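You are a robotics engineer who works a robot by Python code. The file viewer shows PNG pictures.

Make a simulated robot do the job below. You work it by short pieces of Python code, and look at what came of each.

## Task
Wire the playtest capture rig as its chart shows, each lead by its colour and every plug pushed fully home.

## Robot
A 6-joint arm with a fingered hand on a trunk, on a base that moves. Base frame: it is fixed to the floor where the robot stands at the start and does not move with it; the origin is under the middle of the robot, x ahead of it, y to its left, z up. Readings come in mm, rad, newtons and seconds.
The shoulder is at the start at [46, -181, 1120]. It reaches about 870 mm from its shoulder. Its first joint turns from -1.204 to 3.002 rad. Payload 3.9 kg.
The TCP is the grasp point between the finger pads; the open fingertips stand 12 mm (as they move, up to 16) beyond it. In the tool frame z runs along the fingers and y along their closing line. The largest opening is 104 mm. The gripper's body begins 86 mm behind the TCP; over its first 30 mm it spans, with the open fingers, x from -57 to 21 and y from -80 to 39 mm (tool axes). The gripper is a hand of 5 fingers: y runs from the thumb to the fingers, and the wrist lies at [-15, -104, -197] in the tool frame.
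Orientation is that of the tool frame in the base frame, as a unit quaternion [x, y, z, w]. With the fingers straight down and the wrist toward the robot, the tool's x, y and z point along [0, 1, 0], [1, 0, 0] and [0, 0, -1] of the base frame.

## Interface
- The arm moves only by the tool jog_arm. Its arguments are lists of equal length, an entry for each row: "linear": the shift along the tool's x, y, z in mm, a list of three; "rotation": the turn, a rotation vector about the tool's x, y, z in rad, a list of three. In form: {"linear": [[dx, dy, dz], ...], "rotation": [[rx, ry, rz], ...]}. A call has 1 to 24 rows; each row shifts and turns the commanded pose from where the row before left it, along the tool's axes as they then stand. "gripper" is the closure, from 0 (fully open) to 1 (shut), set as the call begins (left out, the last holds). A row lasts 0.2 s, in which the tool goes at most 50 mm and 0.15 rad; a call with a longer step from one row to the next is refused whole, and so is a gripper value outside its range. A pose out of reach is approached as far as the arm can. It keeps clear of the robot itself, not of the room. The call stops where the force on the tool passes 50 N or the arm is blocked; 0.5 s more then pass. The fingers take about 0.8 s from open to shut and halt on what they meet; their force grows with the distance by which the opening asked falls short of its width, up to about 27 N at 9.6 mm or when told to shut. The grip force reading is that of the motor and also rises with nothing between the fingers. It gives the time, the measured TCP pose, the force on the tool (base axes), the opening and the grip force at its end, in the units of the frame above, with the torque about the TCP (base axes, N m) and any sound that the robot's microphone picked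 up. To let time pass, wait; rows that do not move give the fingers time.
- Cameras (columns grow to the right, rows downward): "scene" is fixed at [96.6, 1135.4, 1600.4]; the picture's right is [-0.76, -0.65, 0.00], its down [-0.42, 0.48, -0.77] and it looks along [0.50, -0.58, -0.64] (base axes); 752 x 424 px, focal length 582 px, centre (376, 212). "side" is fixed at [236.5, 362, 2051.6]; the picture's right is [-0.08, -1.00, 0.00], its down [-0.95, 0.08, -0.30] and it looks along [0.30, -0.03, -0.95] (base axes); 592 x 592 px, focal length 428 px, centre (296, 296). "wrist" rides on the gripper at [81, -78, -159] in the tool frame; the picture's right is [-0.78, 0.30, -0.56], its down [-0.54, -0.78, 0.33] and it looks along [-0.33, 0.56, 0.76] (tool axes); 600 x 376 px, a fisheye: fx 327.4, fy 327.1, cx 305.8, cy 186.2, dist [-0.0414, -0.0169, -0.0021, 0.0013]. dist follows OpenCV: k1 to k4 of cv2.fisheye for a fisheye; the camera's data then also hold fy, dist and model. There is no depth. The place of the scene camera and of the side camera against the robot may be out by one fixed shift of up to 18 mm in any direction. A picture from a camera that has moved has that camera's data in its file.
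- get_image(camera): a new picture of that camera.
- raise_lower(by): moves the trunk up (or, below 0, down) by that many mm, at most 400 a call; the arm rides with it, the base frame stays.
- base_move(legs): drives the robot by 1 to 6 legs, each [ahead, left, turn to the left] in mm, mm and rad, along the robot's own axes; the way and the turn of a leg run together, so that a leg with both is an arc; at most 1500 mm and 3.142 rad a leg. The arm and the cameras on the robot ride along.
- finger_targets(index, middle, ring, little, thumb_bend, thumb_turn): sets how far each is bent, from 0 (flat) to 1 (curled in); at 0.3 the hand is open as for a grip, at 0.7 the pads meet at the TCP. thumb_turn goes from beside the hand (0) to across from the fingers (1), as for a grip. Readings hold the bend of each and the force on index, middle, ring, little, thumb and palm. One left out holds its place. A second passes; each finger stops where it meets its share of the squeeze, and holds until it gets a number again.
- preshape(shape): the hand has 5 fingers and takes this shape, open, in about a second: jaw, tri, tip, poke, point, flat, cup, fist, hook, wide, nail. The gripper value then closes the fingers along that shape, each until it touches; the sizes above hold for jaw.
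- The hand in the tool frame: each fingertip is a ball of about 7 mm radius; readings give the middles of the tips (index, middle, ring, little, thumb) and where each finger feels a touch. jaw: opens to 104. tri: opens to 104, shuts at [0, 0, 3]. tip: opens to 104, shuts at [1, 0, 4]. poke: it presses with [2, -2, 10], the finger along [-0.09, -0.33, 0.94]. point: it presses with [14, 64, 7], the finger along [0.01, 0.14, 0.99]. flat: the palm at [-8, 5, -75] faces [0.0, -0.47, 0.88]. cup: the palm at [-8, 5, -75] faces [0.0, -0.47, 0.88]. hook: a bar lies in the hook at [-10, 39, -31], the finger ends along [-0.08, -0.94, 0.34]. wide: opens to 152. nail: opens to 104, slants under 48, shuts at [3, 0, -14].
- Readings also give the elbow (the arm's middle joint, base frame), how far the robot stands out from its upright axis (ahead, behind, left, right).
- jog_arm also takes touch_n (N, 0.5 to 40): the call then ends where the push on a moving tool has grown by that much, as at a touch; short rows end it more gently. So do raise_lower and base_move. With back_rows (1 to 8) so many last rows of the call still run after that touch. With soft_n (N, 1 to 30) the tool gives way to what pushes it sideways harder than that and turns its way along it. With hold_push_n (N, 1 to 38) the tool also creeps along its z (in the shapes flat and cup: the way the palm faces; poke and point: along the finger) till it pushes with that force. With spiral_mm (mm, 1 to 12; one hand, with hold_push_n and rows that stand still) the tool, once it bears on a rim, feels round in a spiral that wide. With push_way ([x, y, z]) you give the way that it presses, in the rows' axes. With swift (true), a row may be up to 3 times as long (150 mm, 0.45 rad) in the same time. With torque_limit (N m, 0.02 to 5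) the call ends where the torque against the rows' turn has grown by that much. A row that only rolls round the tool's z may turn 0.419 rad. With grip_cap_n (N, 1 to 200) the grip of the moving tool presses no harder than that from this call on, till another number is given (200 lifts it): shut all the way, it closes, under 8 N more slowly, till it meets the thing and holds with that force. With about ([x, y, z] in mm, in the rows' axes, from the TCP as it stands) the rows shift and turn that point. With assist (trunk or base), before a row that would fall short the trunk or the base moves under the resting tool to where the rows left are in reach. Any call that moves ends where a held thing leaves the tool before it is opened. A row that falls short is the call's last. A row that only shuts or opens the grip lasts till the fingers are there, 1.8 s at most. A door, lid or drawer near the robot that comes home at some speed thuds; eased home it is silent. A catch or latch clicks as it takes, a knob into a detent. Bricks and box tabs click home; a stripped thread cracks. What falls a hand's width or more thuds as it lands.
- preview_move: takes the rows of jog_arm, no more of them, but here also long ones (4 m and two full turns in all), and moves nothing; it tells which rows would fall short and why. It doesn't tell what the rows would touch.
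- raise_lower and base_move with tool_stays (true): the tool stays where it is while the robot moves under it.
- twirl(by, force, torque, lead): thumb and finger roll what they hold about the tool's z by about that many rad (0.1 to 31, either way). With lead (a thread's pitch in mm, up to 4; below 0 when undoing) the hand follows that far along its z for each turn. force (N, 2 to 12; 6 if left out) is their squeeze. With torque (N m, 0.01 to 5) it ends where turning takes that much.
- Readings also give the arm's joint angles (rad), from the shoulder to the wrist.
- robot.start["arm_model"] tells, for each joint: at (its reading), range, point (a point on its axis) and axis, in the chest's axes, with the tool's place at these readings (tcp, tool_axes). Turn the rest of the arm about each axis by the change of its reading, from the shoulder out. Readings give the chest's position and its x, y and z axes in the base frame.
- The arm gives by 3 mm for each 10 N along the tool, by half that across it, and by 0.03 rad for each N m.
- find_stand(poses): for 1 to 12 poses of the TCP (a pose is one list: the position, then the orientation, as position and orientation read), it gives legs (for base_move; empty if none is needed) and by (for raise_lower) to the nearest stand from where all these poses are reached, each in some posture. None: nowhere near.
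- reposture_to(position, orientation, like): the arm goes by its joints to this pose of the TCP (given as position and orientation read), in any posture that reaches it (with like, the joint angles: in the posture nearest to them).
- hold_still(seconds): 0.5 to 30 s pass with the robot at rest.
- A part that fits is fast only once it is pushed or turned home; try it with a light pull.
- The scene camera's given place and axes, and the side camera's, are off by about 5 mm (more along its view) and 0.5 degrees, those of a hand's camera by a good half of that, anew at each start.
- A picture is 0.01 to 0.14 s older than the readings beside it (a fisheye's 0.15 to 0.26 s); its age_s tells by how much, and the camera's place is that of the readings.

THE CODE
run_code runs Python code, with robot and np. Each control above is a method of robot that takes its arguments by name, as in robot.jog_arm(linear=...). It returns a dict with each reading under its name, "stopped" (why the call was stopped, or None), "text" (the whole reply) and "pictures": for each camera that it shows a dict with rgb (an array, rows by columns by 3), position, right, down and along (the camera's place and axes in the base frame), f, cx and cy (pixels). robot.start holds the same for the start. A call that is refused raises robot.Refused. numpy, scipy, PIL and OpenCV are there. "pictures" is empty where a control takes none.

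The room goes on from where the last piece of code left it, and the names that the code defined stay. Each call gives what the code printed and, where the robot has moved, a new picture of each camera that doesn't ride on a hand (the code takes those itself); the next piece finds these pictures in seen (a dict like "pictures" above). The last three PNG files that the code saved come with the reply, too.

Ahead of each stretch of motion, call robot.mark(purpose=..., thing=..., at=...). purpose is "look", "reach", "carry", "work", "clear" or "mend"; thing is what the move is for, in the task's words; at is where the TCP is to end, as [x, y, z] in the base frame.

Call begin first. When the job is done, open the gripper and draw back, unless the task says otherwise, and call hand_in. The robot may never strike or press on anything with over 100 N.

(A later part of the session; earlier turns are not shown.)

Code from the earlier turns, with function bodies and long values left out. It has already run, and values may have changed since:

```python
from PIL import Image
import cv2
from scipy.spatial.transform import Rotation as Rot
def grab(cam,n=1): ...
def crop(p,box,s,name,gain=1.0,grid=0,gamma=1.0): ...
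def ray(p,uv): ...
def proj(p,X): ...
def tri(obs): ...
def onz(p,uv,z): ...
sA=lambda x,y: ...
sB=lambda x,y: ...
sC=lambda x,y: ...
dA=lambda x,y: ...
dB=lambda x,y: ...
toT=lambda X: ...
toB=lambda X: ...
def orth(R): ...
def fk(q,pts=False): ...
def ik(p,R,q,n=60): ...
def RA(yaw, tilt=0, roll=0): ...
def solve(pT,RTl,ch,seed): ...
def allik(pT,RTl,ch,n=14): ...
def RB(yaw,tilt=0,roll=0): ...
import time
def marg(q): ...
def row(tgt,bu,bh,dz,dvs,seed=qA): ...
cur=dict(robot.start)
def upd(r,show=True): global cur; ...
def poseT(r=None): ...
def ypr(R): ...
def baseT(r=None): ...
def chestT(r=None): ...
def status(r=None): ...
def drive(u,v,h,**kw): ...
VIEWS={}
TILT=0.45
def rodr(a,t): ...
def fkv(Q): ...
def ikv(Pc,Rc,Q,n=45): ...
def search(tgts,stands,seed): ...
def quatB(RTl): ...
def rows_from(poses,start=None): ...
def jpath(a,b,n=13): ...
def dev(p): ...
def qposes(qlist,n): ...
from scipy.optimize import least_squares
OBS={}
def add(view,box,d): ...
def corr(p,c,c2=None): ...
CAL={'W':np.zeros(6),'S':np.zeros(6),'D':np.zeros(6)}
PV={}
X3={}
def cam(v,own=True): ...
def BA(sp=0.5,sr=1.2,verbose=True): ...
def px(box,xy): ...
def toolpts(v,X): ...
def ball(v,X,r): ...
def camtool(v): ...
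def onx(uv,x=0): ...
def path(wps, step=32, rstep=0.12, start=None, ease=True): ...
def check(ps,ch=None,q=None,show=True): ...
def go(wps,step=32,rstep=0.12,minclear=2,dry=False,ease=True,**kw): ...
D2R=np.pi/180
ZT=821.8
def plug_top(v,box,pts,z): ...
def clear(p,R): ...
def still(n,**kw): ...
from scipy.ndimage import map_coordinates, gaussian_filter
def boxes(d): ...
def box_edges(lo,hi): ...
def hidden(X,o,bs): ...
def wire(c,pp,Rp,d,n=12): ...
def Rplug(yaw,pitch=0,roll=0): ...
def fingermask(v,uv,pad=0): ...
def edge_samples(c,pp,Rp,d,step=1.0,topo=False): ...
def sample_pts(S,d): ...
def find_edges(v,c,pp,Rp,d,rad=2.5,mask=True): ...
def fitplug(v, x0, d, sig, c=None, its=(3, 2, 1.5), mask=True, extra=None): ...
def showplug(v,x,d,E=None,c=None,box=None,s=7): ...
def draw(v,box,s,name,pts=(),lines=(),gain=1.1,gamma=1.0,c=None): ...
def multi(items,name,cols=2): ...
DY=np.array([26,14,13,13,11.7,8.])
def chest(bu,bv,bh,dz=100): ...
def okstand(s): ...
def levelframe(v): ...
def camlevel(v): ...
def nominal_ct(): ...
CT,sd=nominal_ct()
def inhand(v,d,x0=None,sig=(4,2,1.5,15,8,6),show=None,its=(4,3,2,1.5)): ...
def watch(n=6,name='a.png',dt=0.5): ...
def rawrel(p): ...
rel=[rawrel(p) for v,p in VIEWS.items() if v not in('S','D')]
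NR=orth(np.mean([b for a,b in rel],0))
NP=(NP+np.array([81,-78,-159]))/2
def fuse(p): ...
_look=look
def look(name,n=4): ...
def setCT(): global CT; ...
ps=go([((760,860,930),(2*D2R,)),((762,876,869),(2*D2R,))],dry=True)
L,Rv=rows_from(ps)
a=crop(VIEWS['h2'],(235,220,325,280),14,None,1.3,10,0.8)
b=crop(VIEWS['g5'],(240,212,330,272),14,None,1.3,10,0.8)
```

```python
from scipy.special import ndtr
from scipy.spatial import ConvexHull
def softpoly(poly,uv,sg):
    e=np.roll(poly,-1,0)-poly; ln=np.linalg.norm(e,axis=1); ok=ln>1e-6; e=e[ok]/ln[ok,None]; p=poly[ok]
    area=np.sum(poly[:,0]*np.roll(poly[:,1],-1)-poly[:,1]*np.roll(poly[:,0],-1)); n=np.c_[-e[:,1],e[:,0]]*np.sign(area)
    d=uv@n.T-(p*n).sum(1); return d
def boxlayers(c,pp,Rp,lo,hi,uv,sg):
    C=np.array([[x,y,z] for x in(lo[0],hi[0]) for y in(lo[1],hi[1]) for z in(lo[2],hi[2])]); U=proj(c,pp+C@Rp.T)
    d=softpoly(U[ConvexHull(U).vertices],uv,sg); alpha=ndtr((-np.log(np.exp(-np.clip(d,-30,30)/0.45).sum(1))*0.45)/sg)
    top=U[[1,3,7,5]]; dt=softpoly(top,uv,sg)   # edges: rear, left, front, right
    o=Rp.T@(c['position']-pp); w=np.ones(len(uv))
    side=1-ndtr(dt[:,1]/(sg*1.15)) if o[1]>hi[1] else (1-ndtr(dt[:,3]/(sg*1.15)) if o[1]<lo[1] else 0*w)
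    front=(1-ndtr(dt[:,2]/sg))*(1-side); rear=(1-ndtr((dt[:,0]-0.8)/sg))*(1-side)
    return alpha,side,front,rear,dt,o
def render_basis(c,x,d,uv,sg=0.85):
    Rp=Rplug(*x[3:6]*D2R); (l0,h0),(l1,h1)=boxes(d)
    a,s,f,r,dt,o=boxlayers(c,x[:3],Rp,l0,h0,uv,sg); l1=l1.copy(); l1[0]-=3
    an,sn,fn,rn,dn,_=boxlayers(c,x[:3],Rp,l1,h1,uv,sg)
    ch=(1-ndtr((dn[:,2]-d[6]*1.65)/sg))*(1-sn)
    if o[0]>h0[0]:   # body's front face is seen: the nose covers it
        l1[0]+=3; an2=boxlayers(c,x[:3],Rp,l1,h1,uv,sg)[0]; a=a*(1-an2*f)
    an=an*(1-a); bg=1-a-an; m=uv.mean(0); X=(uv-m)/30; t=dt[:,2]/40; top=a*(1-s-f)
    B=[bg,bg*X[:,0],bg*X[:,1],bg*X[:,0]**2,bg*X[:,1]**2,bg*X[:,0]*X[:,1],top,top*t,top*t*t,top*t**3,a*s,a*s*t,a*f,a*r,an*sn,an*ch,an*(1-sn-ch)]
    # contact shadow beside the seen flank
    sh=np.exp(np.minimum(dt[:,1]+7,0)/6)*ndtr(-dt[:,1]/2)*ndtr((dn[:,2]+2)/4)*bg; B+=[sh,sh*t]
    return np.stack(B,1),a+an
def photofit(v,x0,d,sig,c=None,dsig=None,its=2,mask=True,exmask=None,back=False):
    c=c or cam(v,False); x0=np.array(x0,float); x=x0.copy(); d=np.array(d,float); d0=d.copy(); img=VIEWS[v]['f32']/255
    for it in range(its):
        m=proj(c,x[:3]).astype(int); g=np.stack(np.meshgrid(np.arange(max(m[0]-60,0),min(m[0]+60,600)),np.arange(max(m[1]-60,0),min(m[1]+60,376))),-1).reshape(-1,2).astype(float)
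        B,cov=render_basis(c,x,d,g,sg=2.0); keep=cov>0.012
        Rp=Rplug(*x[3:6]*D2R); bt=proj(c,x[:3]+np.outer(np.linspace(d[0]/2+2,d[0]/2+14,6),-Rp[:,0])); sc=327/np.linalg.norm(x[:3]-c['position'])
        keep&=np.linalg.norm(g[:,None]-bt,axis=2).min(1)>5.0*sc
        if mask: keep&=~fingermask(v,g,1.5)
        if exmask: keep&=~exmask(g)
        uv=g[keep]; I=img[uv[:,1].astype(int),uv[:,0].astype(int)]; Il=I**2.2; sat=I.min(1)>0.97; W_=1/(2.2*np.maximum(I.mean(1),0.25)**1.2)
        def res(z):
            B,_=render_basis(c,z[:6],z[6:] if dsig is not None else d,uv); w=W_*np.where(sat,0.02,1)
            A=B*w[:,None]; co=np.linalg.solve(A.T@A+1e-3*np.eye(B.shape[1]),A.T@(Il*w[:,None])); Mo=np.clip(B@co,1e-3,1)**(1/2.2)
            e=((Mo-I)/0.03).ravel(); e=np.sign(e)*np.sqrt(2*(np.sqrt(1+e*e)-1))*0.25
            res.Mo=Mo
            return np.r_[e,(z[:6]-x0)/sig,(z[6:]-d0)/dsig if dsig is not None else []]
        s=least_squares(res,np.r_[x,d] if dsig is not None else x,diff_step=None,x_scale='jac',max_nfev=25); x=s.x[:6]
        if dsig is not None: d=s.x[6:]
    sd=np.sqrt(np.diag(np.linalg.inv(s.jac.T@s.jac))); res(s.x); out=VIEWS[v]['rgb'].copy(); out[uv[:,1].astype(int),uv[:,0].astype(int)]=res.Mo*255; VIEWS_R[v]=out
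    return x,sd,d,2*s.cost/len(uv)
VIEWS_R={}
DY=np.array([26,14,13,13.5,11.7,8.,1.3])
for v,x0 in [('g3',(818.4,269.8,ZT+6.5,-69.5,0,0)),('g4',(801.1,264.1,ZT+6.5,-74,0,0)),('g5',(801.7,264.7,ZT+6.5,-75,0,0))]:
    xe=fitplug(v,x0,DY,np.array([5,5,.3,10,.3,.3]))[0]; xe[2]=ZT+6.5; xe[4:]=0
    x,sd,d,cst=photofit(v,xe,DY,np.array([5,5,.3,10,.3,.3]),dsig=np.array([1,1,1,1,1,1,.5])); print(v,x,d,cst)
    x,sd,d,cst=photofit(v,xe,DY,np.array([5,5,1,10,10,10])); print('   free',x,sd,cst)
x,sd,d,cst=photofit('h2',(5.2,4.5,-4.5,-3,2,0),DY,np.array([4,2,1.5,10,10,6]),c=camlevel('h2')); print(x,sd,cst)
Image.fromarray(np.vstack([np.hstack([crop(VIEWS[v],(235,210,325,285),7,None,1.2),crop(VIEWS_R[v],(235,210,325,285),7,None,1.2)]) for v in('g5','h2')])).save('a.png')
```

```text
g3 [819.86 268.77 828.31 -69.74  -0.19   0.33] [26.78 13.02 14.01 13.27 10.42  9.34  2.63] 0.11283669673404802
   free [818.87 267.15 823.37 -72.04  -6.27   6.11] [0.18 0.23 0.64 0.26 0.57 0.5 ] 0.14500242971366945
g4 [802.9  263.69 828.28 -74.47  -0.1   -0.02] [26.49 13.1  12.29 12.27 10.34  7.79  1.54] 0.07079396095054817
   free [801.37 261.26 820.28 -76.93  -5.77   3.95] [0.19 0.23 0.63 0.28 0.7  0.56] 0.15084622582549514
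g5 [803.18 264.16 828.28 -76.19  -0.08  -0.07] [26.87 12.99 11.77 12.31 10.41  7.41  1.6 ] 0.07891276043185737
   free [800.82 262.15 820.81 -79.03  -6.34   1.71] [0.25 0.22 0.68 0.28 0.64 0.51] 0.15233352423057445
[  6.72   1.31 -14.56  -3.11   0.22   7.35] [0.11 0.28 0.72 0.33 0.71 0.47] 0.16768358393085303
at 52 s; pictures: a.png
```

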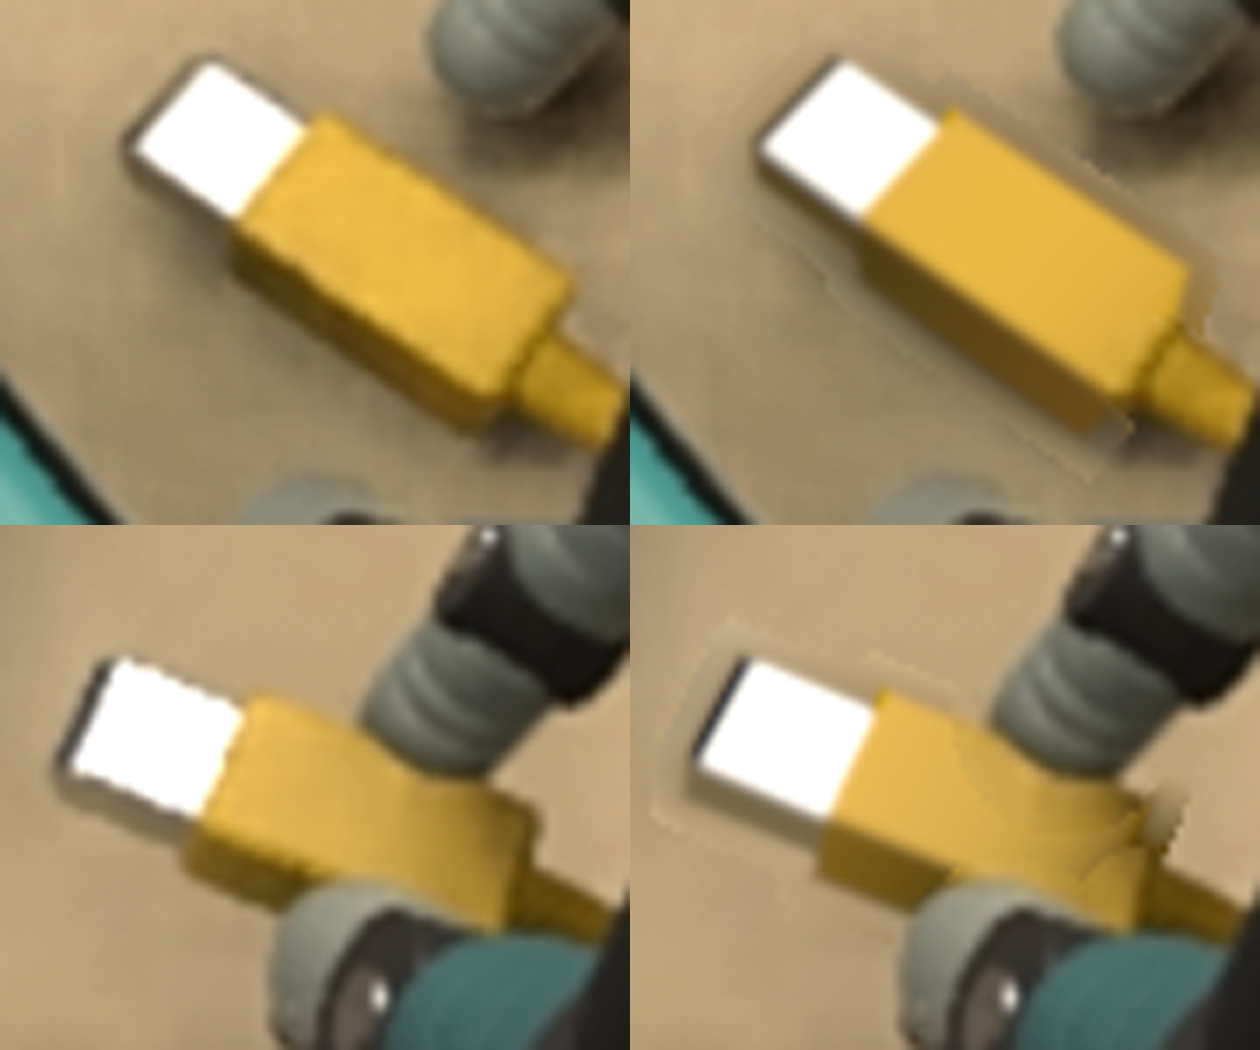

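```python
DY=np.array([26.7,13.05,12.0,12.3,10.4,7.6,1.6])
for v,x0 in [('g3',(819.8,268.8,ZT+6.3,-69.7,0,0)),('g4',(802.9,263.7,ZT+6.3,-74.5,0,0)),('g5',(803.2,264.2,ZT+6.3,-76,0,0))]:
    x,sd,d,cst=photofit(v,x0,DY,np.array([5,5,1,10,10,10])); print(v,'free',x,sd,cst)
for v,x0 in [('g6',(2,3.8,-5,8,-3,0)),('h0',(5,3.5,-4.5,-11,2,0)),('h2',(5.2,4.5,-4.5,-3,2,0))]:
    x,sd,d,cst=photofit(v,x0,DY,np.array([4,0.7,0.7,10,10,6]),c=camlevel(v)); print(v,x,sd,cst,'nose',x[:3]+Rplug(*x[3:]*D2R)[:,0]*(DY[0]/2+DY[3]))
```

```text
g3 free [820.32 269.18 830.21 -70.28  -1.59   3.07] [0.15 0.2  0.57 0.26 0.61 0.56] 0.10325826328920652
g4 free [802.82 263.64 828.11 -74.64  -0.63  -0.08] [0.15 0.18 0.53 0.26 0.67 0.62] 0.06858740518638048
g5 free [803.1  264.   828.03 -76.23  -0.33  -0.45] [0.21 0.19 0.57 0.28 0.67 0.52] 0.07592001974670175
g6 [  2.68   3.96  -5.44   5.26 -16.85  -9.56] [0.07 0.24 0.55 0.34 0.64 0.83] 0.14108344196549666 nose [ 27.12   6.21 -12.87]
h0 [  5.83   4.55  -4.55 -14.37  -7.46   5.17] [0.06 0.21 0.49 0.37 0.75 0.49] 0.2562718421748105 nose [30.47 -1.76 -7.88]
h2 [ 5.08  3.76 -5.69 -5.99 -9.89 -3.85] [0.07 0.26 0.51 0.38 0.74 0.72] 0.16784077755064875 nose [ 30.21   1.13 -10.09]
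at 52 s; pictures: none, as the robot has not moved
```

```python
def scan(v,x0,d,c,pits=(-10,-5,0,5,10,15),box=(235,215,325,280),name='a.png',ex=lambda g:g[:,0]>288):
    ims=[];out=[]
    for p in pits:
        x=np.array(x0,float); x[3]+=0.42*(p-x[4]); x[4]=p
        x,sd,_,cst=photofit(v,x,d,np.array([4,0.7,0.7,10,0.05,6]),c=c,exmask=ex); print(p,x,round(cst,4),'nose',x[:3]+Rplug(*x[3:]*D2R)[:,0]*(d[0]/2+d[3])); out.append((cst,x))
        ims.append(crop(VIEWS_R[v],box,5,None,1.2))
    ims+= [crop(VIEWS[v],box,5,None,1.2)]*(9-len(ims)); Image.fromarray(np.vstack([np.hstack(ims[i:i+3]) for i in(0,3,6)])).save(name)
    return min(out,key=lambda o:o[0])[1]
x=scan('h2',(5.2,4.5,-4.5,-3,2,0),DY,camlevel('h2'))
```

```text
-10 [  5.03   3.81  -5.22  -5.6  -10.    -3.59] 0.1667 nose [30.16  1.35 -9.67]
-5 [ 5.04  3.61 -6.58 -4.15 -5.01 -1.36] 0.1963 nose [30.53  1.76 -8.83]
0 [ 5.88  5.79 -2.95 -3.07  0.02  4.82] 0.1121 nose [31.49  4.42 -2.94]
5 [ 6.21  5.48 -3.98 -1.46  5.    4.67] 0.0804 nose [31.76  4.83 -1.75]
10 [ 6.45  5.63 -3.98  0.11 10.    5.01] 0.0835 nose [31.71  5.68  0.48]
15 [ 6.95  5.35 -5.12  1.49 14.98  4.77] 0.1046 nose [31.72  5.99  1.51]
at 52 s; pictures: a.png
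```

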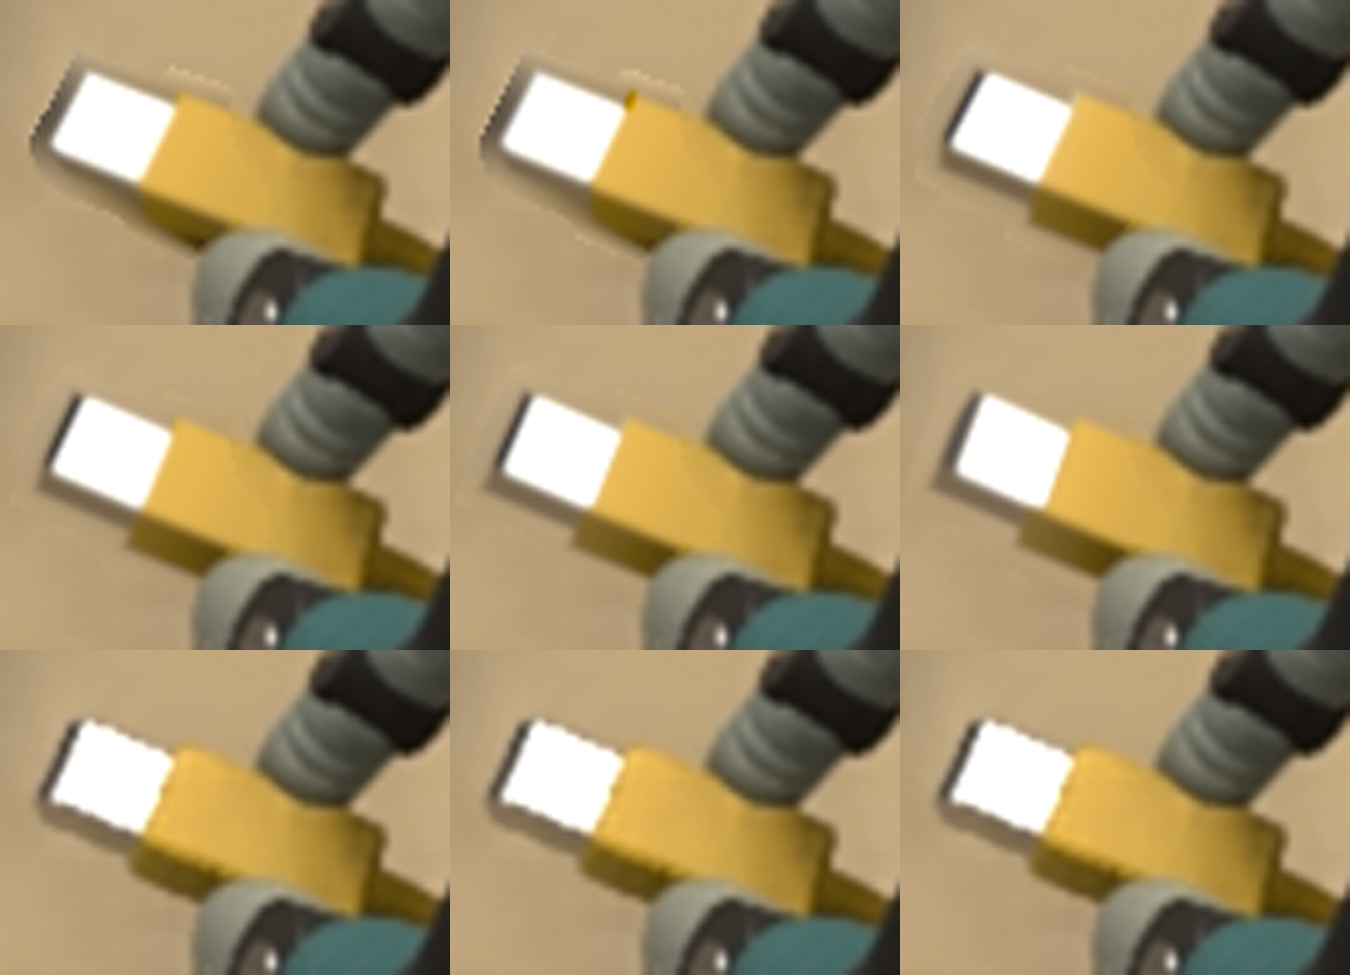

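```python
R0L=RA(0,TILT)
def toolfor(x,d,nose,yaw=0,pitch=0):
    Rp=Rplug(*np.array(x[3:6])*D2R); n=np.array(x[:3])+Rp[:,0]*(d[0]/2+d[3]); Rl=Rplug(yaw*D2R,pitch*D2R)@Rp.T
    return np.asarray(nose,float)-Rl@n, ypr(Rl@R0L)
def fusedpose(v):
    c=cam(v); Rc=np.stack([c['right'],c['down'],c['along']],1); Rt=Rc@np.stack([CT['right'],CT['down'],CT['along']],1).T
    return c['position']-Rt@CT['position'],Rt
def plugworld(v,x,d):
    p,R=fusedpose(v); Rl=R@R0L.T; Rp=Rl@Rplug(*np.array(x[3:6])*D2R); c=p+Rl@np.array(x[:3]); a=Rot.from_matrix(Rp).as_euler('ZYX',degrees=True)
    return c+Rp[:,0]*(d[0]/2+d[3]),np.array([a[0],-a[1],a[2]])
def rel_go(v,wps,**kw):
    # aims are given in the fitted frame of view v; shift them into the frame of the last reading
    p,R=fusedpose(v); pm,Rm=poseT(); dp=pm-p; da=ypr(Rm)-ypr(R)
    return go([(np.array(w[0])+dp,tuple(np.array(w[1])+da)) for w in wps],**kw)
xh=np.array([6.3,4.9,-5.3,-1,7,4])
print(plugworld('h2',xh,DY),fusedpose('h2')[0],poseT()[0])
T=X3['TEST']; w=toolfor(xh,DY,T+[-8,0,0]); print(w[0],np.degrees(w[1]))
rel_go('h2',[w],step=12,rstep=0.05)
look('h3',8); print(cur['fingertips'])
crop(VIEWS['h3'],(150,150,340,310),7,'b.png',1.3,20)
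x=scan('h3',xh,DY,camlevel('h3'),pits=(0,4,8,12,16)); print(plugworld('h3',x,DY),T)
```

```text
(array([804.13, 885.5 , 863.88]), array([0.67, 6.94, 4.1 ])) [772.52 880.11 866.07] [772.16 879.82 866.  ]
[814.01 877.66 867.82] [ 0.99 18.71 -3.88]
check n 5 err 0.0 margin 0.28 (j2) q4 1.20 elbow z 939 r 239 clear (24.6, (0, 28, 4), 0)
t 53.9 stop None | pT [811.38 877.97 869.1 ] yaw/tilt/roll [ 1.14 18.88 -4.25] | F [-0.32  0.89 -0.6 ] w 9.7 ff 13.0 | q [ 0.61 -0.09  1.22 -0.87 -1.72  1.89] base [184.12 984.42   0.37]
['touch: [[0.8, 4.4, 4.0], -, -, -, [-0.1, -10.7, 2.7]]']
[[1.2, 7.7, 3.7], [-9.0, -3.1, -58.8], [-24.9, -3.8, -65.2], [-37.1, -4.5, -70.0], [-0.7, -16.3, 3.3]]
0 [ 5.87  5.31 -3.42 -2.79  0.02  2.77] 0.1322 nose [31.49  4.07 -3.41]
4 [ 6.13  5.06 -4.48 -1.64  4.    3.39] 0.1061 nose [31.71  4.33 -2.69]
8 [ 6.31  5.19 -4.49 -0.29  8.    4.09] 0.0971 nose [31.71  5.07 -0.92]
12 [ 6.61  5.25 -4.78  0.81 12.    4.35] 0.0958 nose [31.69  5.61  0.55]
16 [ 7.11  5.04 -5.57  2.06 15.98  4.15] 0.118 nose [31.76  5.93  1.49]
(array([843.97, 884.74, 865.01]), array([2.37, 5.02, 0.23])) [853.19 882.24 861.47]
at 54 s; pictures: scene, side, b.png, a.png
```

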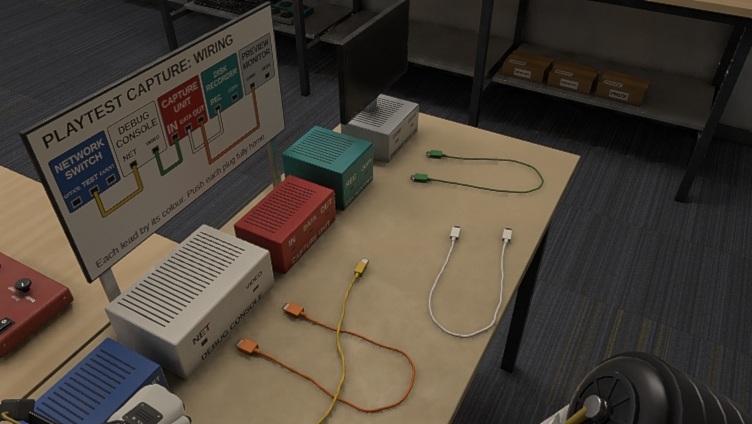

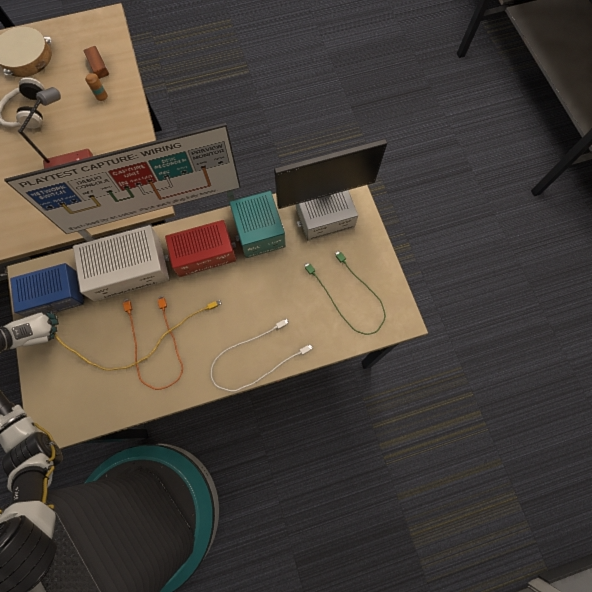

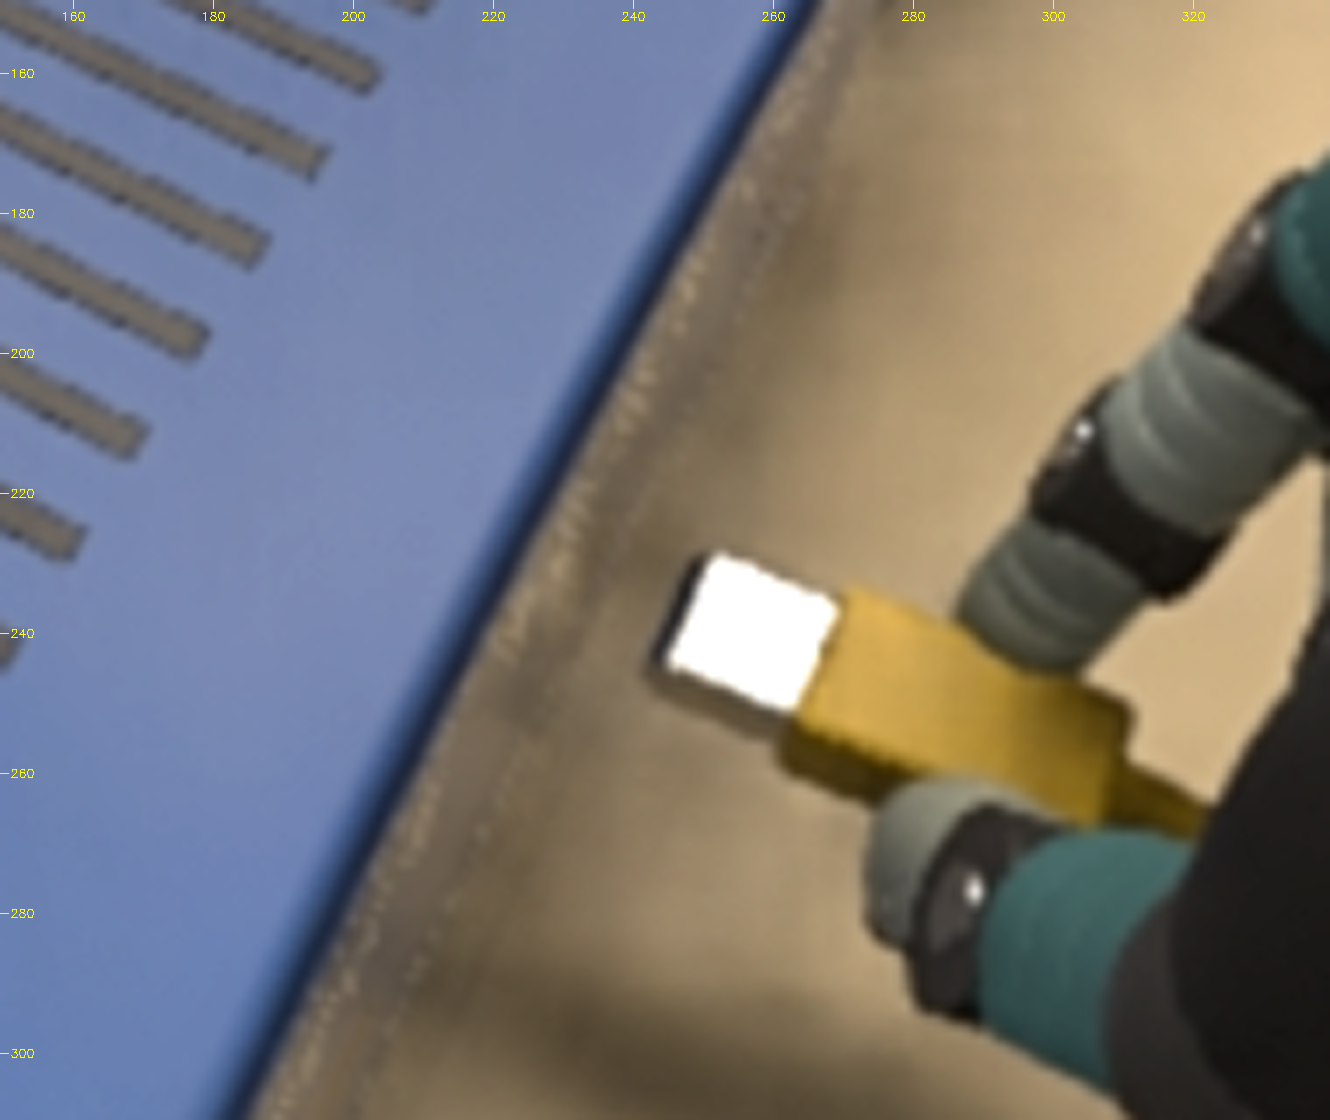

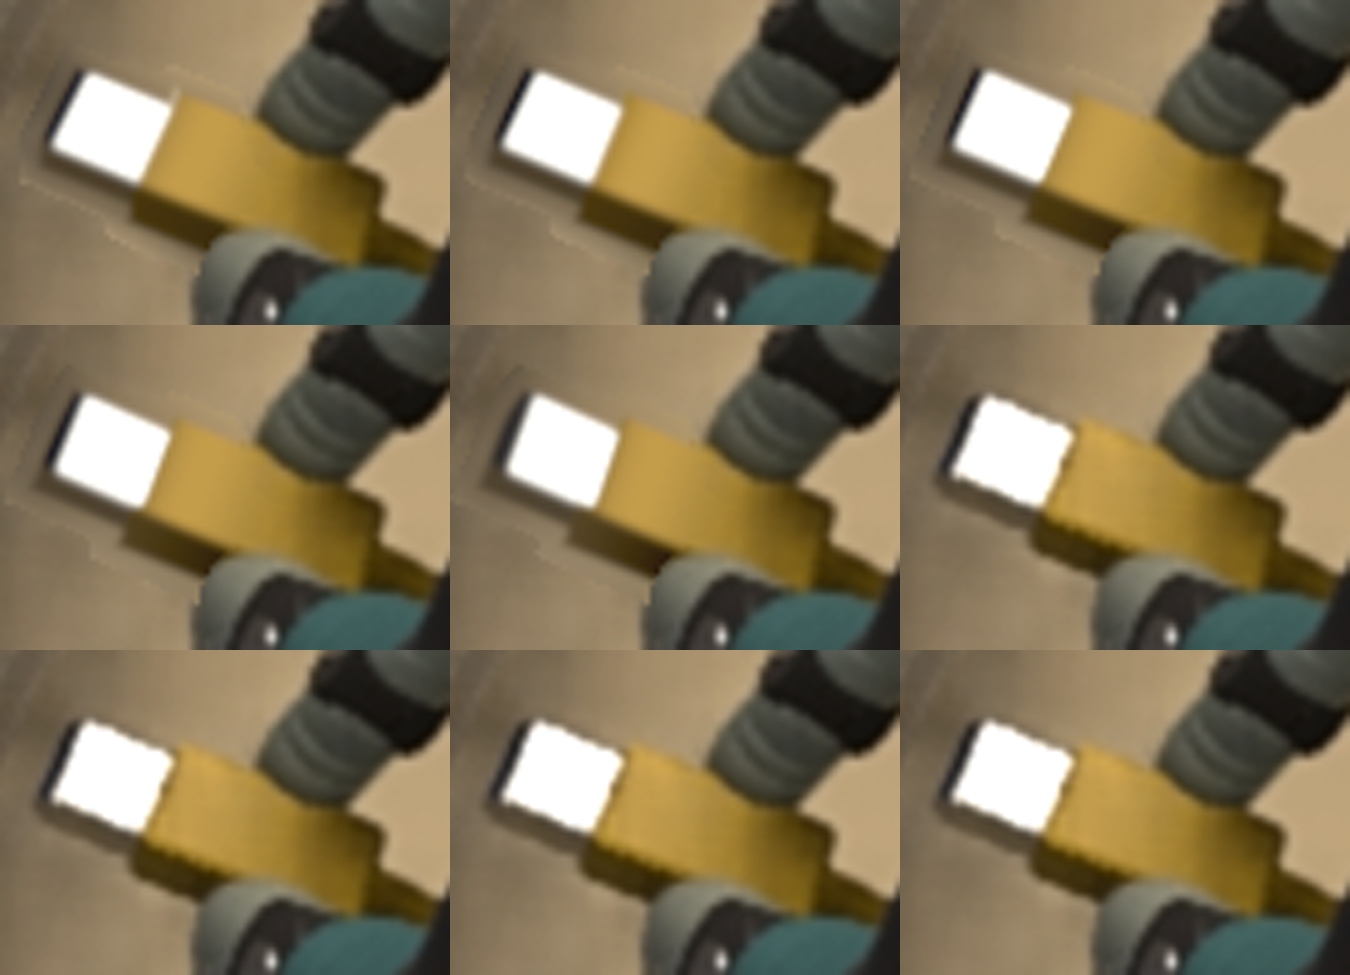

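```python
NS=dict(b=14,c=22,r=16,t=11,m=14)
for k in NS: print(k,(X3[k+'LF'][1]-X3[k+'RF'][1])/(NS[k]-1),X3[k+'LF'],X3[k+'RF'])
DEV={k:np.array([(X3[k+'LF'][0]+X3[k+'RF'][0])/2,(X3[k+'LB'][0]+X3[k+'RB'][0])/2 if k!='m' else 949,(X3[k+'LF'][1]+X3[k+'RF'][1])/2,(X3[k+'LF'][2]+X3[k+'RF'][2])/2]) for k in NS}
GL=np.array([9.0,-0.004])  # slot pitch, yaw of the row
def ventpt(k,i,back):
    uf,ub,vc,z=DEV[k]; i=np.asarray(i,float); dv=(i-(NS[k]-1)/2)*GL[0]; du=np.where(back,ub-uf,0)
    return np.stack([uf+du-GL[1]*dv,vc+dv+GL[1]*du,z+0*dv],-1)
HANDPOLY=np.array([(600,240),(560,238),(500,200),(430,135),(400,125),(365,135),(320,160),(300,160),(280,215),(235,215),(235,275),(245,335),(250,360),(300,360),(400,376),(600,376)],np.float32)
VOBS={}
def measure_vents(v,verbose=False):
    c=cam(v); g=VIEWS[v]['f32'].mean(2); out=[]
    us=np.arange(-7,14.01,0.25); vs=np.arange(-4.5,4.51,0.25)
    for k in NS:
        for back in (0,1):
            if k=='m' and back: continue
            for i in range(NS[k]):
                X=ventpt(k,i,back); sg=-1 if back else 1
                if (X-c['position'])@c['along']<60: continue
                G=X+np.stack(np.broadcast_arrays(sg*us[:,None],vs[None,:],0.),-1); uv=proj(c,G)
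                if uv.min()<3 or uv[...,0].max()>596 or uv[...,1].max()>372: continue
                if np.linalg.norm(uv-[305.8,186.2],axis=2).max()>318: continue
                if any(cv2.pointPolygonTest(HANDPOLY,tuple(map(float,uv[a,b])),False)>=0 for a in(0,-1) for b in(0,-1)): continue
                eu=uv[-1,18]-uv[0,18]; ev=uv[28,-1]-uv[28,0]; perp=abs(eu[0]*ev[1]-eu[1]*ev[0])/np.linalg.norm(eu)/9
                if perp<0.62: continue
                I=map_coordinates(g,[uv[...,1],uv[...,0]],order=1); pr=I[us>5].mean(0); dk=np.percentile(pr,85)-pr
                if dk.max()<10: continue
                w=np.maximum(dk-0.4*dk.max(),0); v0=(w*vs).sum()/w.sum()
                if abs(v0)>2.6 or np.sqrt((w*(vs-v0)**2).sum()/w.sum())>1.3: continue
                cen=I[:,np.abs(vs-v0)<0.8].mean(1); lo=np.median(cen[us>6]); hi=np.median(cen[us<-3.5]); 
                if hi-lo<10 or cen[us>5].std()>0.22*(hi-lo) or cen[us<-3.5].std()>0.12*(hi-lo): continue
                f=np.clip((cen-lo)/(hi-lo),0,1); m=(us>-4.5)&(us<5); u0=-4.5+f[m].sum()*0.25+0.125
                if abs(u0)>3: continue
                out.append((k,i,back,proj(c,X+[sg*u0,v0,0])))
    VOBS[v]=out; return len(out)
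def BA2(sp=0.6,sr=1.0,verbose=True,only=None):
    names=sorted({k for v,k in OBS if k.isupper()}); wv=sorted(({v for v,k in OBS}|{v for v in VOBS if VOBS[v]})-{'S','D'}); vs=wv+['S','D']; nv=len(wv)
    data={}
    for v in vs:
        so=[(names.index(k),uv) for (vv,k),uv in OBS.items() if vv==v and k in names]
        vo=[(k,i,b,uv,0.3) for k,i,b,uv in VOBS.get(v,[])]+[(k[0],NS[k[0]]-1 if k[1]=='L' else 0,int(k[2]=='B'),uv,0.6) for (vv,k),uv in OBS.items() if vv==v and len(k)==3 and k[0] in NS and k[1] in 'LR' and k[2] in 'FB']
        data[v]=(np.array([s[0] for s in so],int),np.array([s[1] for s in so]).reshape(-1,2),np.array([list(NS).index(o[0]) for o in vo],int),np.array([o[1]-(NS[o[0]]-1)/2 for o in vo]),np.array([o[2] for o in vo]),np.array([o[3] for o in vo]).reshape(-1,2),np.array([o[4] for o in vo])*max(1,np.sqrt(len(vo)/15)))
    x0=np.r_[CAL['W'],CAL['S'],CAL['D'],GL*[1,1000],np.concatenate([DEV[k] for k in NS]),np.concatenate([X3[k] for k in names]),np.concatenate([PV.get(v,np.zeros(6)) for v in wv])]; nX=40+3*len(names)
    def un(x):
        CAL['W'],CAL['S'],CAL['D']=x[:6],x[6:12],x[12:18]; GL[:]=x[18:20]/[1,1000]
        for j,k in enumerate(NS): DEV[k]=x[20+4*j:24+4*j]
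        for j,k in enumerate(names): X3[k]=x[40+3*j:43+3*j]
        for i,v in enumerate(wv): PV[v]=x[nX+6*i:nX+6+6*i]
    def vres(v,x):
        si,suv,k,i,b,uv,sg=data[v]; Dv=x[20:40].reshape(5,4)[k]; dv=i*GL[0]; du=b*(Dv[:,1]-Dv[:,0]); c=cam(v)
        Xv=np.c_[Dv[:,0]+du-GL[1]*dv,Dv[:,2]+dv+GL[1]*du,Dv[:,3]]; Xs=x[40:nX].reshape(-1,3)[si]
        return proj(c,Xv)-uv,proj(c,Xs)-suv
    rob=lambda e:np.sign(e)*np.sqrt(2*(np.sqrt(1+e**2/4)-1)*4)
    def res(x):
        un(x); out=[]
        for v in vs:
            a,b=vres(v,x); out+=[rob(a/data[v][6][:,None]).ravel(),rob(b/0.4).ravel()]
        Xs=x[40:nX].reshape(-1,3); uu=Xs[:,0]+GL[1]*Xs[:,1]
        out+=[x[:6]/np.r_[3,3,3,6,6,6],x[6:12]/np.r_[12,12,12,9,9,9],x[12:18]/np.r_[12,12,12,9,9,9],[(x[18]-9)/0.01,(x[37]-949)/1],(uu-uu.mean())/0.4,(Xs[:,2]-Xs[:,2].mean())/0.4,(x[nX:].reshape(-1,6)/np.r_[sp,sp,sp,sr,sr,sr]).ravel()]
        return np.concatenate(out)
    s=least_squares(res,x0,max_nfev=8); un(s.x); sd=np.sqrt(np.diag(np.linalg.inv(s.jac.T@s.jac))); setCT()
    if verbose:
        print('W',CAL['W'],'+-',sd[:6],'GL',s.x[18:20])
        for v in vs:
            a,b=vres(v,s.x); print(v,len(a),'rms %.2f'%np.sqrt((a**2).mean()),'sock %.2f'%(np.sqrt((b**2).mean()) if len(b) else 0),PV.get(v,''))
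        for j,k in enumerate(names): print(k,X3[k],sd[40+3*j:43+3*j])
        print(DEV)
for v in VIEWS:
    if v not in('S','D','f1'): print(v,measure_vents(v),end='; ')
t=time.time(); BA2(); print(time.time()-t)
```

```text
b 9.020907968122682 [880.36 942.47 901.2 ] [879.91 825.19 900.48]
c 9.027196848135949 [890.22 752.25 910.11] [889.55 562.68 909.37]
r 9.029915925359614 [878.76 491.87 899.48] [878.12 356.42 899.41]
t 9.050986045421869 [888.22 280.84 918.73] [887.49 190.33 919.19]
m 9.102915574213474 [881.2   81.06 899.93] [881.07 -37.28 899.43]
v0 0; f0 12; f2 46; g0 41; g1 40; g2 12; g3 11; g4 11; g5 10; g6 10; h0 43; h1 49; h2 28; h3 29; W [ 1.7  -0.33  0.04  3.26  4.52  9.01] +- [0.51 0.76 0.95 0.92 1.09 0.98] GL [ 9.   -4.75]
f0 26 rms 0.24 sock 0.18 [ 0.26  0.55  0.52 -0.43  0.93  0.05]
f2 54 rms 0.17 sock 0.43 [ 0.01  0.19  0.17 -0.9   0.26  0.94]
g0 49 rms 0.15 sock 0.37 [-0.73 -0.27 -0.24  0.23 -0.32  0.25]
g1 48 rms 0.20 sock 0.00 [-0.99  0.17  1.48  0.09  0.14 -0.26]
g2 16 rms 0.13 sock 0.00 [ 0.79  0.37 -0.15  0.11 -0.07 -0.46]
g3 11 rms 0.08 sock 0.00 [ 0.12 -0.48  0.9  -0.17  0.53  0.4 ]
g4 11 rms 0.29 sock 0.00 [-1.17  0.4  -1.52  0.66 -1.58 -1.  ]
g5 10 rms 0.32 sock 0.00 [ 0.44 -0.33  0.43  0.83 -1.34 -1.76]
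g6 10 rms 0.06 sock 0.00 [ 0.02 -0.64 -0.01  0.1   0.12  0.28]
h0 43 rms 0.24 sock 0.00 [ 0.94  0.2  -0.68 -0.4   0.42  1.32]
h1 55 rms 0.16 sock 0.29 [ 0.26 -0.23  0.73 -0.04  0.51  0.2 ]
h2 29 rms 0.16 sock 0.08 [ 0.02  0.39 -1.02 -0.08 -0.05  0.26]
h3 29 rms 0.17 sock 0.00 [-0.2  -0.47 -0.31  0.05  0.12  0.21]
v0 6 rms 0.39 sock 0.19 [ 0.3   0.13 -0.3   0.03  0.44 -0.18]
S 17 rms 0.23 sock 0.12 
D 18 rms 0.25 sock 0.27 
COPY [849.75 204.47 861.36] [0.55 0.68 1.24]
DATA [850.54 422.02 861.37] [0.5  0.52 1.22]
DESK [848.65 -19.37 861.44] [0.71 1.24 1.24]
GAME [848.94  60.88 861.46] [0.62 0.93 1.24]
GUEST [852.71 832.49 861.53] [0.61 0.62 1.21]
IN [851.04 479.89 861.4 ] [0.56 0.69 1.23]
NET [851.96 722.92 861.48] [0.58 0.64 1.21]
OFFICE [853.29 932.48 861.48] [0.68 0.62 1.23]
OUT [850.44 363.71 861.34] [0.5  0.51 1.23]
REC [850.05 268.72 861.49] [0.52 0.58 1.23]
TEST [852.93 882.46 861.39] [0.64 0.62 1.22]
VIDEO [851.46 592.29 861.41] [0.56 0.62 1.22]
{'b': array([880.35, 950.97, 884.41, 899.89]), 'c': array([889.62, 990.1 , 657.8 , 909.82]), 'r': array([878.06, 948.29, 424.78, 900.33]), 't': array([887.11, 987.88, 237.01, 920.03]), 'm': array([881.  , 949.  ,  23.3 , 900.32])}
6.874284267425537
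at 54 s; pictures: none, as the robot has not moved
```

```python
def best(v,x0,d,pits=None,zs=0.5,ys=0.7,ex=lambda g:g[:,0]>288,verbose=True):
    c=camlevel(v); out=[]; x0=np.array(x0,float)
    for p in (pits if pits is not None else x0[4]+np.array([-6,-3,0,3,6])):
        x=x0.copy(); x[3]+=0.35*(p-x[4]); x[4]=p
        x,sd,_,cst=photofit(v,x,d,np.array([4,ys,zs,10,0.05,6]),c=c,exmask=ex); out.append((cst,x))
        if verbose: print(p,x,round(cst,4),'world',*plugworld(v,x,d))
    return min(out,key=lambda o:o[0])[1]
x=best('h3',(6.3,4.4,-5.3,-0.5,8,4),DY,zs=0.3); print(X3['TEST'],fusedpose('h3')[0],poseT()[0])
```

```text
2.0 [ 5.78  4.76 -4.94 -2.02  2.02  2.53] 0.1184 world [843.57 882.53 861.09] [-1.18 -4.72 -1.93]
5.0 [ 5.95  4.82 -5.24 -1.26  5.    3.19] 0.1041 world [843.78 883.01 862.06] [-0.2  -1.8  -1.17]
8.0 [ 6.06  4.98 -5.11 -0.23  8.    3.86] 0.0962 world [843.9  883.75 863.48] [ 1.05  1.11 -0.38]
11.0 [ 6.23  5.12 -5.12  0.6  11.    4.22] 0.0926 world [844.   884.35 864.75] [2.09 4.05 0.07]
14.0 [ 6.51  5.15 -5.3   1.5  13.99  4.22] 0.1001 world [844.1  884.85 865.83] [3.18 6.96 0.17]
[852.93 882.46 861.39] [812.95 878.62 869.13] [811.38 877.97 869.1 ]
at 54 s; pictures: none, as the robot has not moved
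```

```python
UDIR=np.array([np.cos(GL[1]),np.sin(GL[1]),0])
def rowsT(dps,dR=None,**kw):
    # rows given as shifts in table axes (orientation kept)
    p,R=poseT(); L=[(R.T@np.asarray(d,float)).tolist() for d in dps]
    r=upd(robot.jog_arm(linear=L,rotation=[[0,0,0]]*len(L),**kw)); extras(r); return r
def extras(r):
    print(r['fingertips'][0],r['fingertips'][4],r['finger forces'],'torque',toT(r['torque']),[l for l in r['text'].split('\n') if not any(l.startswith(k) for k in ('time_s','position','orientation','wrist_force','torque','width','finger_force','shape','bend','finger forces','fingertips','joint','elbow','trunk','robot x','stands','chest'))])
xh=np.array([6.06,4.98,-5.11,-0.23,8,3.86]); T=X3['TEST']
robot.mark(purpose='work',thing='yellow plug into NETWORK SWITCH TEST',at=toB(toolfor(xh,DY,T+13*UDIR)[0]).tolist())
rel_go('h3',[toolfor(xh,DY,T-3*UDIR,yaw=-0.3)],step=3)
rowsT([1.5*UDIR]*10,touch_n=3)
look('h4'); crop(VIEWS['h4'],(190,170,340,310),7,'b.png',1.3,20); measure_vents('h4')
```

```text
check n 4 err 0.0 margin 0.28 (j6) q4 1.16 elbow z 968 r 285 clear (21.4, (0, 28, 4), 0)
t 55.0 stop None | pT [818.14 876.59 867.7 ] yaw/tilt/roll [ 0.06 18.01 -3.73] | F [ 0.1  -0.02  0.1 ] w 9.7 ff 12.7 | q [ 0.64 -0.08  1.17 -0.85 -1.73  1.92] base [184.12 984.42   0.37]
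['touch: [[1.1, 4.2, 4.1], -, -, -, [-0.1, -11.5, 2.6]]']
t 56.8 stop stopped in row 6: the force on the tool changed by as much as was asked; the commanded pose now lies on the row's line, as far along as the tool got | pT [824.53 877.24 867.4 ] yaw/tilt/roll [ 0.06 18.01 -3.73] | F [-0.18 -0.37  1.2 ] w 9.7 ff 12.9 | q [ 0.66 -0.07  1.14 -0.84 -1.72  1.92] base [184.14 984.51   0.37]
[1.2, 7.7, 3.7] [-0.7, -16.3, 3.3] [12.3, 0.0, 0.0, 0.0, 12.2, 0.0] torque [ 0.01 -0.01  0.02] ['touch: [[0.7, 3.9, 3.3], -, -, -, [0.2, -10.6, 2.6]]', "stopped in row 6: the force on the tool changed by as much as was asked; the commanded pose now lies on the row's line, as far along as the tool got"]
at 57 s; pictures: scene, side, b.png
```

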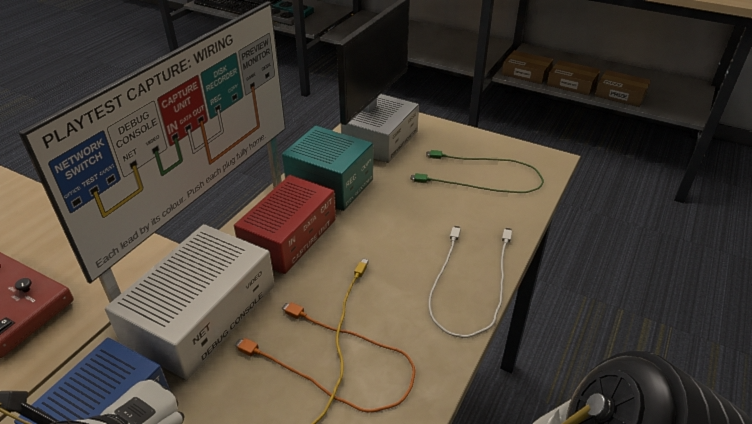

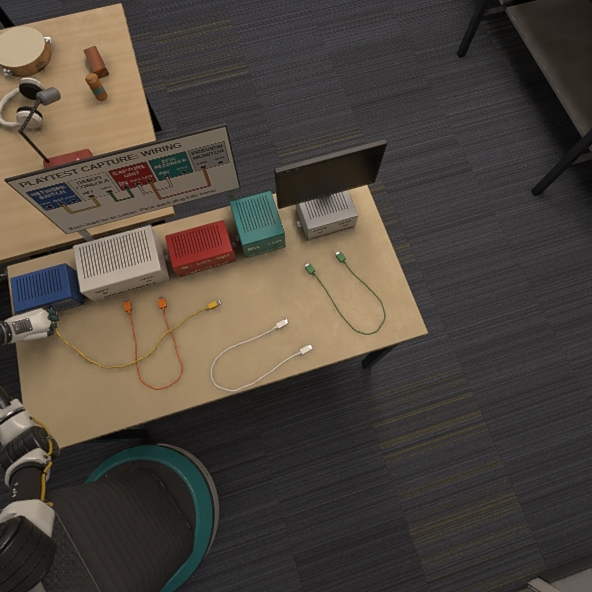

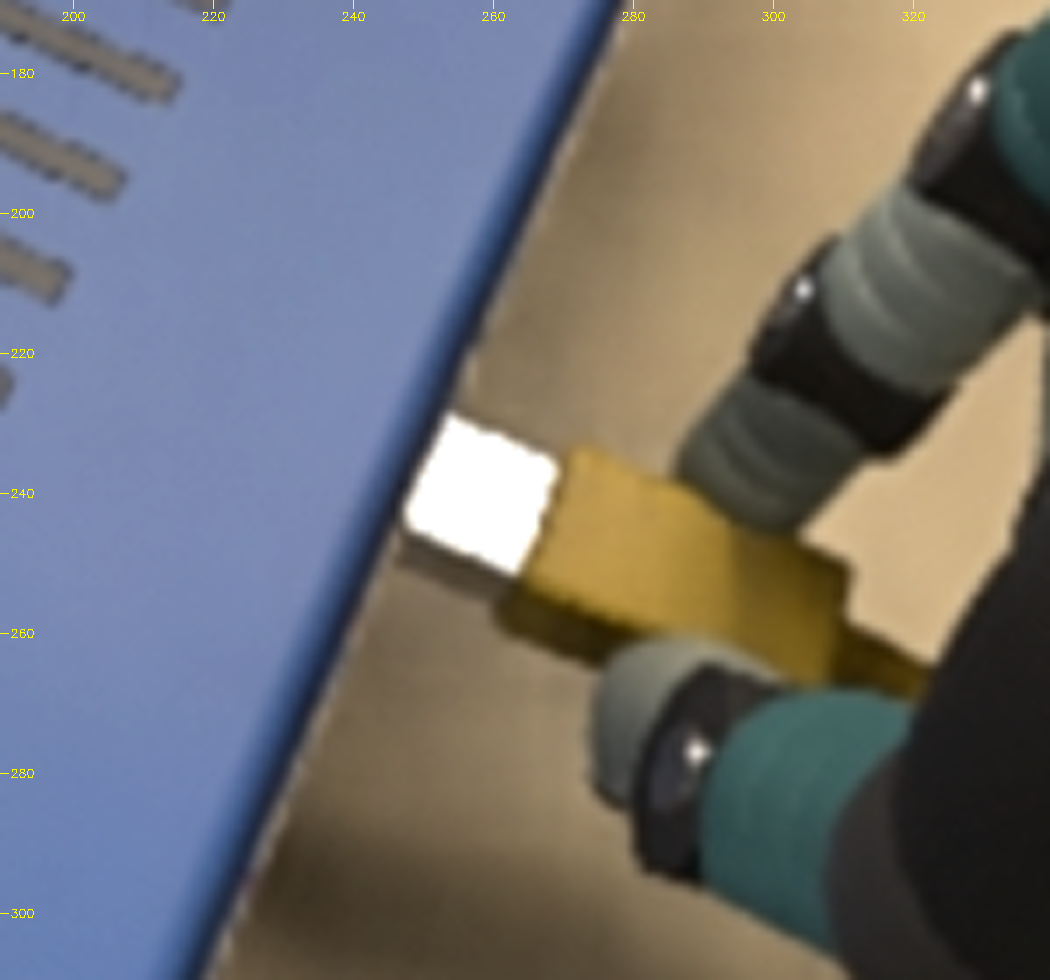

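```python
rowsT([1.3*UDIR]*9,touch_n=9)
look('h5'); crop(VIEWS['h5'],(190,170,340,310),7,'b.png',1.3,20); measure_vents('h5')
```

```text
t 59.1 stop stopped in row 9: the force on the tool changed by as much as was asked; the commanded pose now lies on the row's line, as far along as the tool got | pT [828.14 875.52 866.4 ] yaw/tilt/roll [-0.07 17.41 -3.87] | F [-5.34 -0.06  3.2 ] w 9.9 ff 12.9 | q [ 0.68 -0.07  1.1  -0.83 -1.72  1.93] base [184.23 984.49   0.37]
[1.4, 10.2, 4.0] [-0.8, -13.5, 3.4] [13.1, 0.0, 0.0, 0.0, 12.7, 0.0] torque [ 0.02 -0.01  0.04] ['touch: [[1.7, 4.7, 4.2], -, -, -, [-0.7, -9.6, 2.4]]', "stopped in row 9: the force on the tool changed by as much as was asked; the commanded pose now lies on the row's line, as far along as the tool got"]
at 59 s; pictures: scene, side, b.png
```

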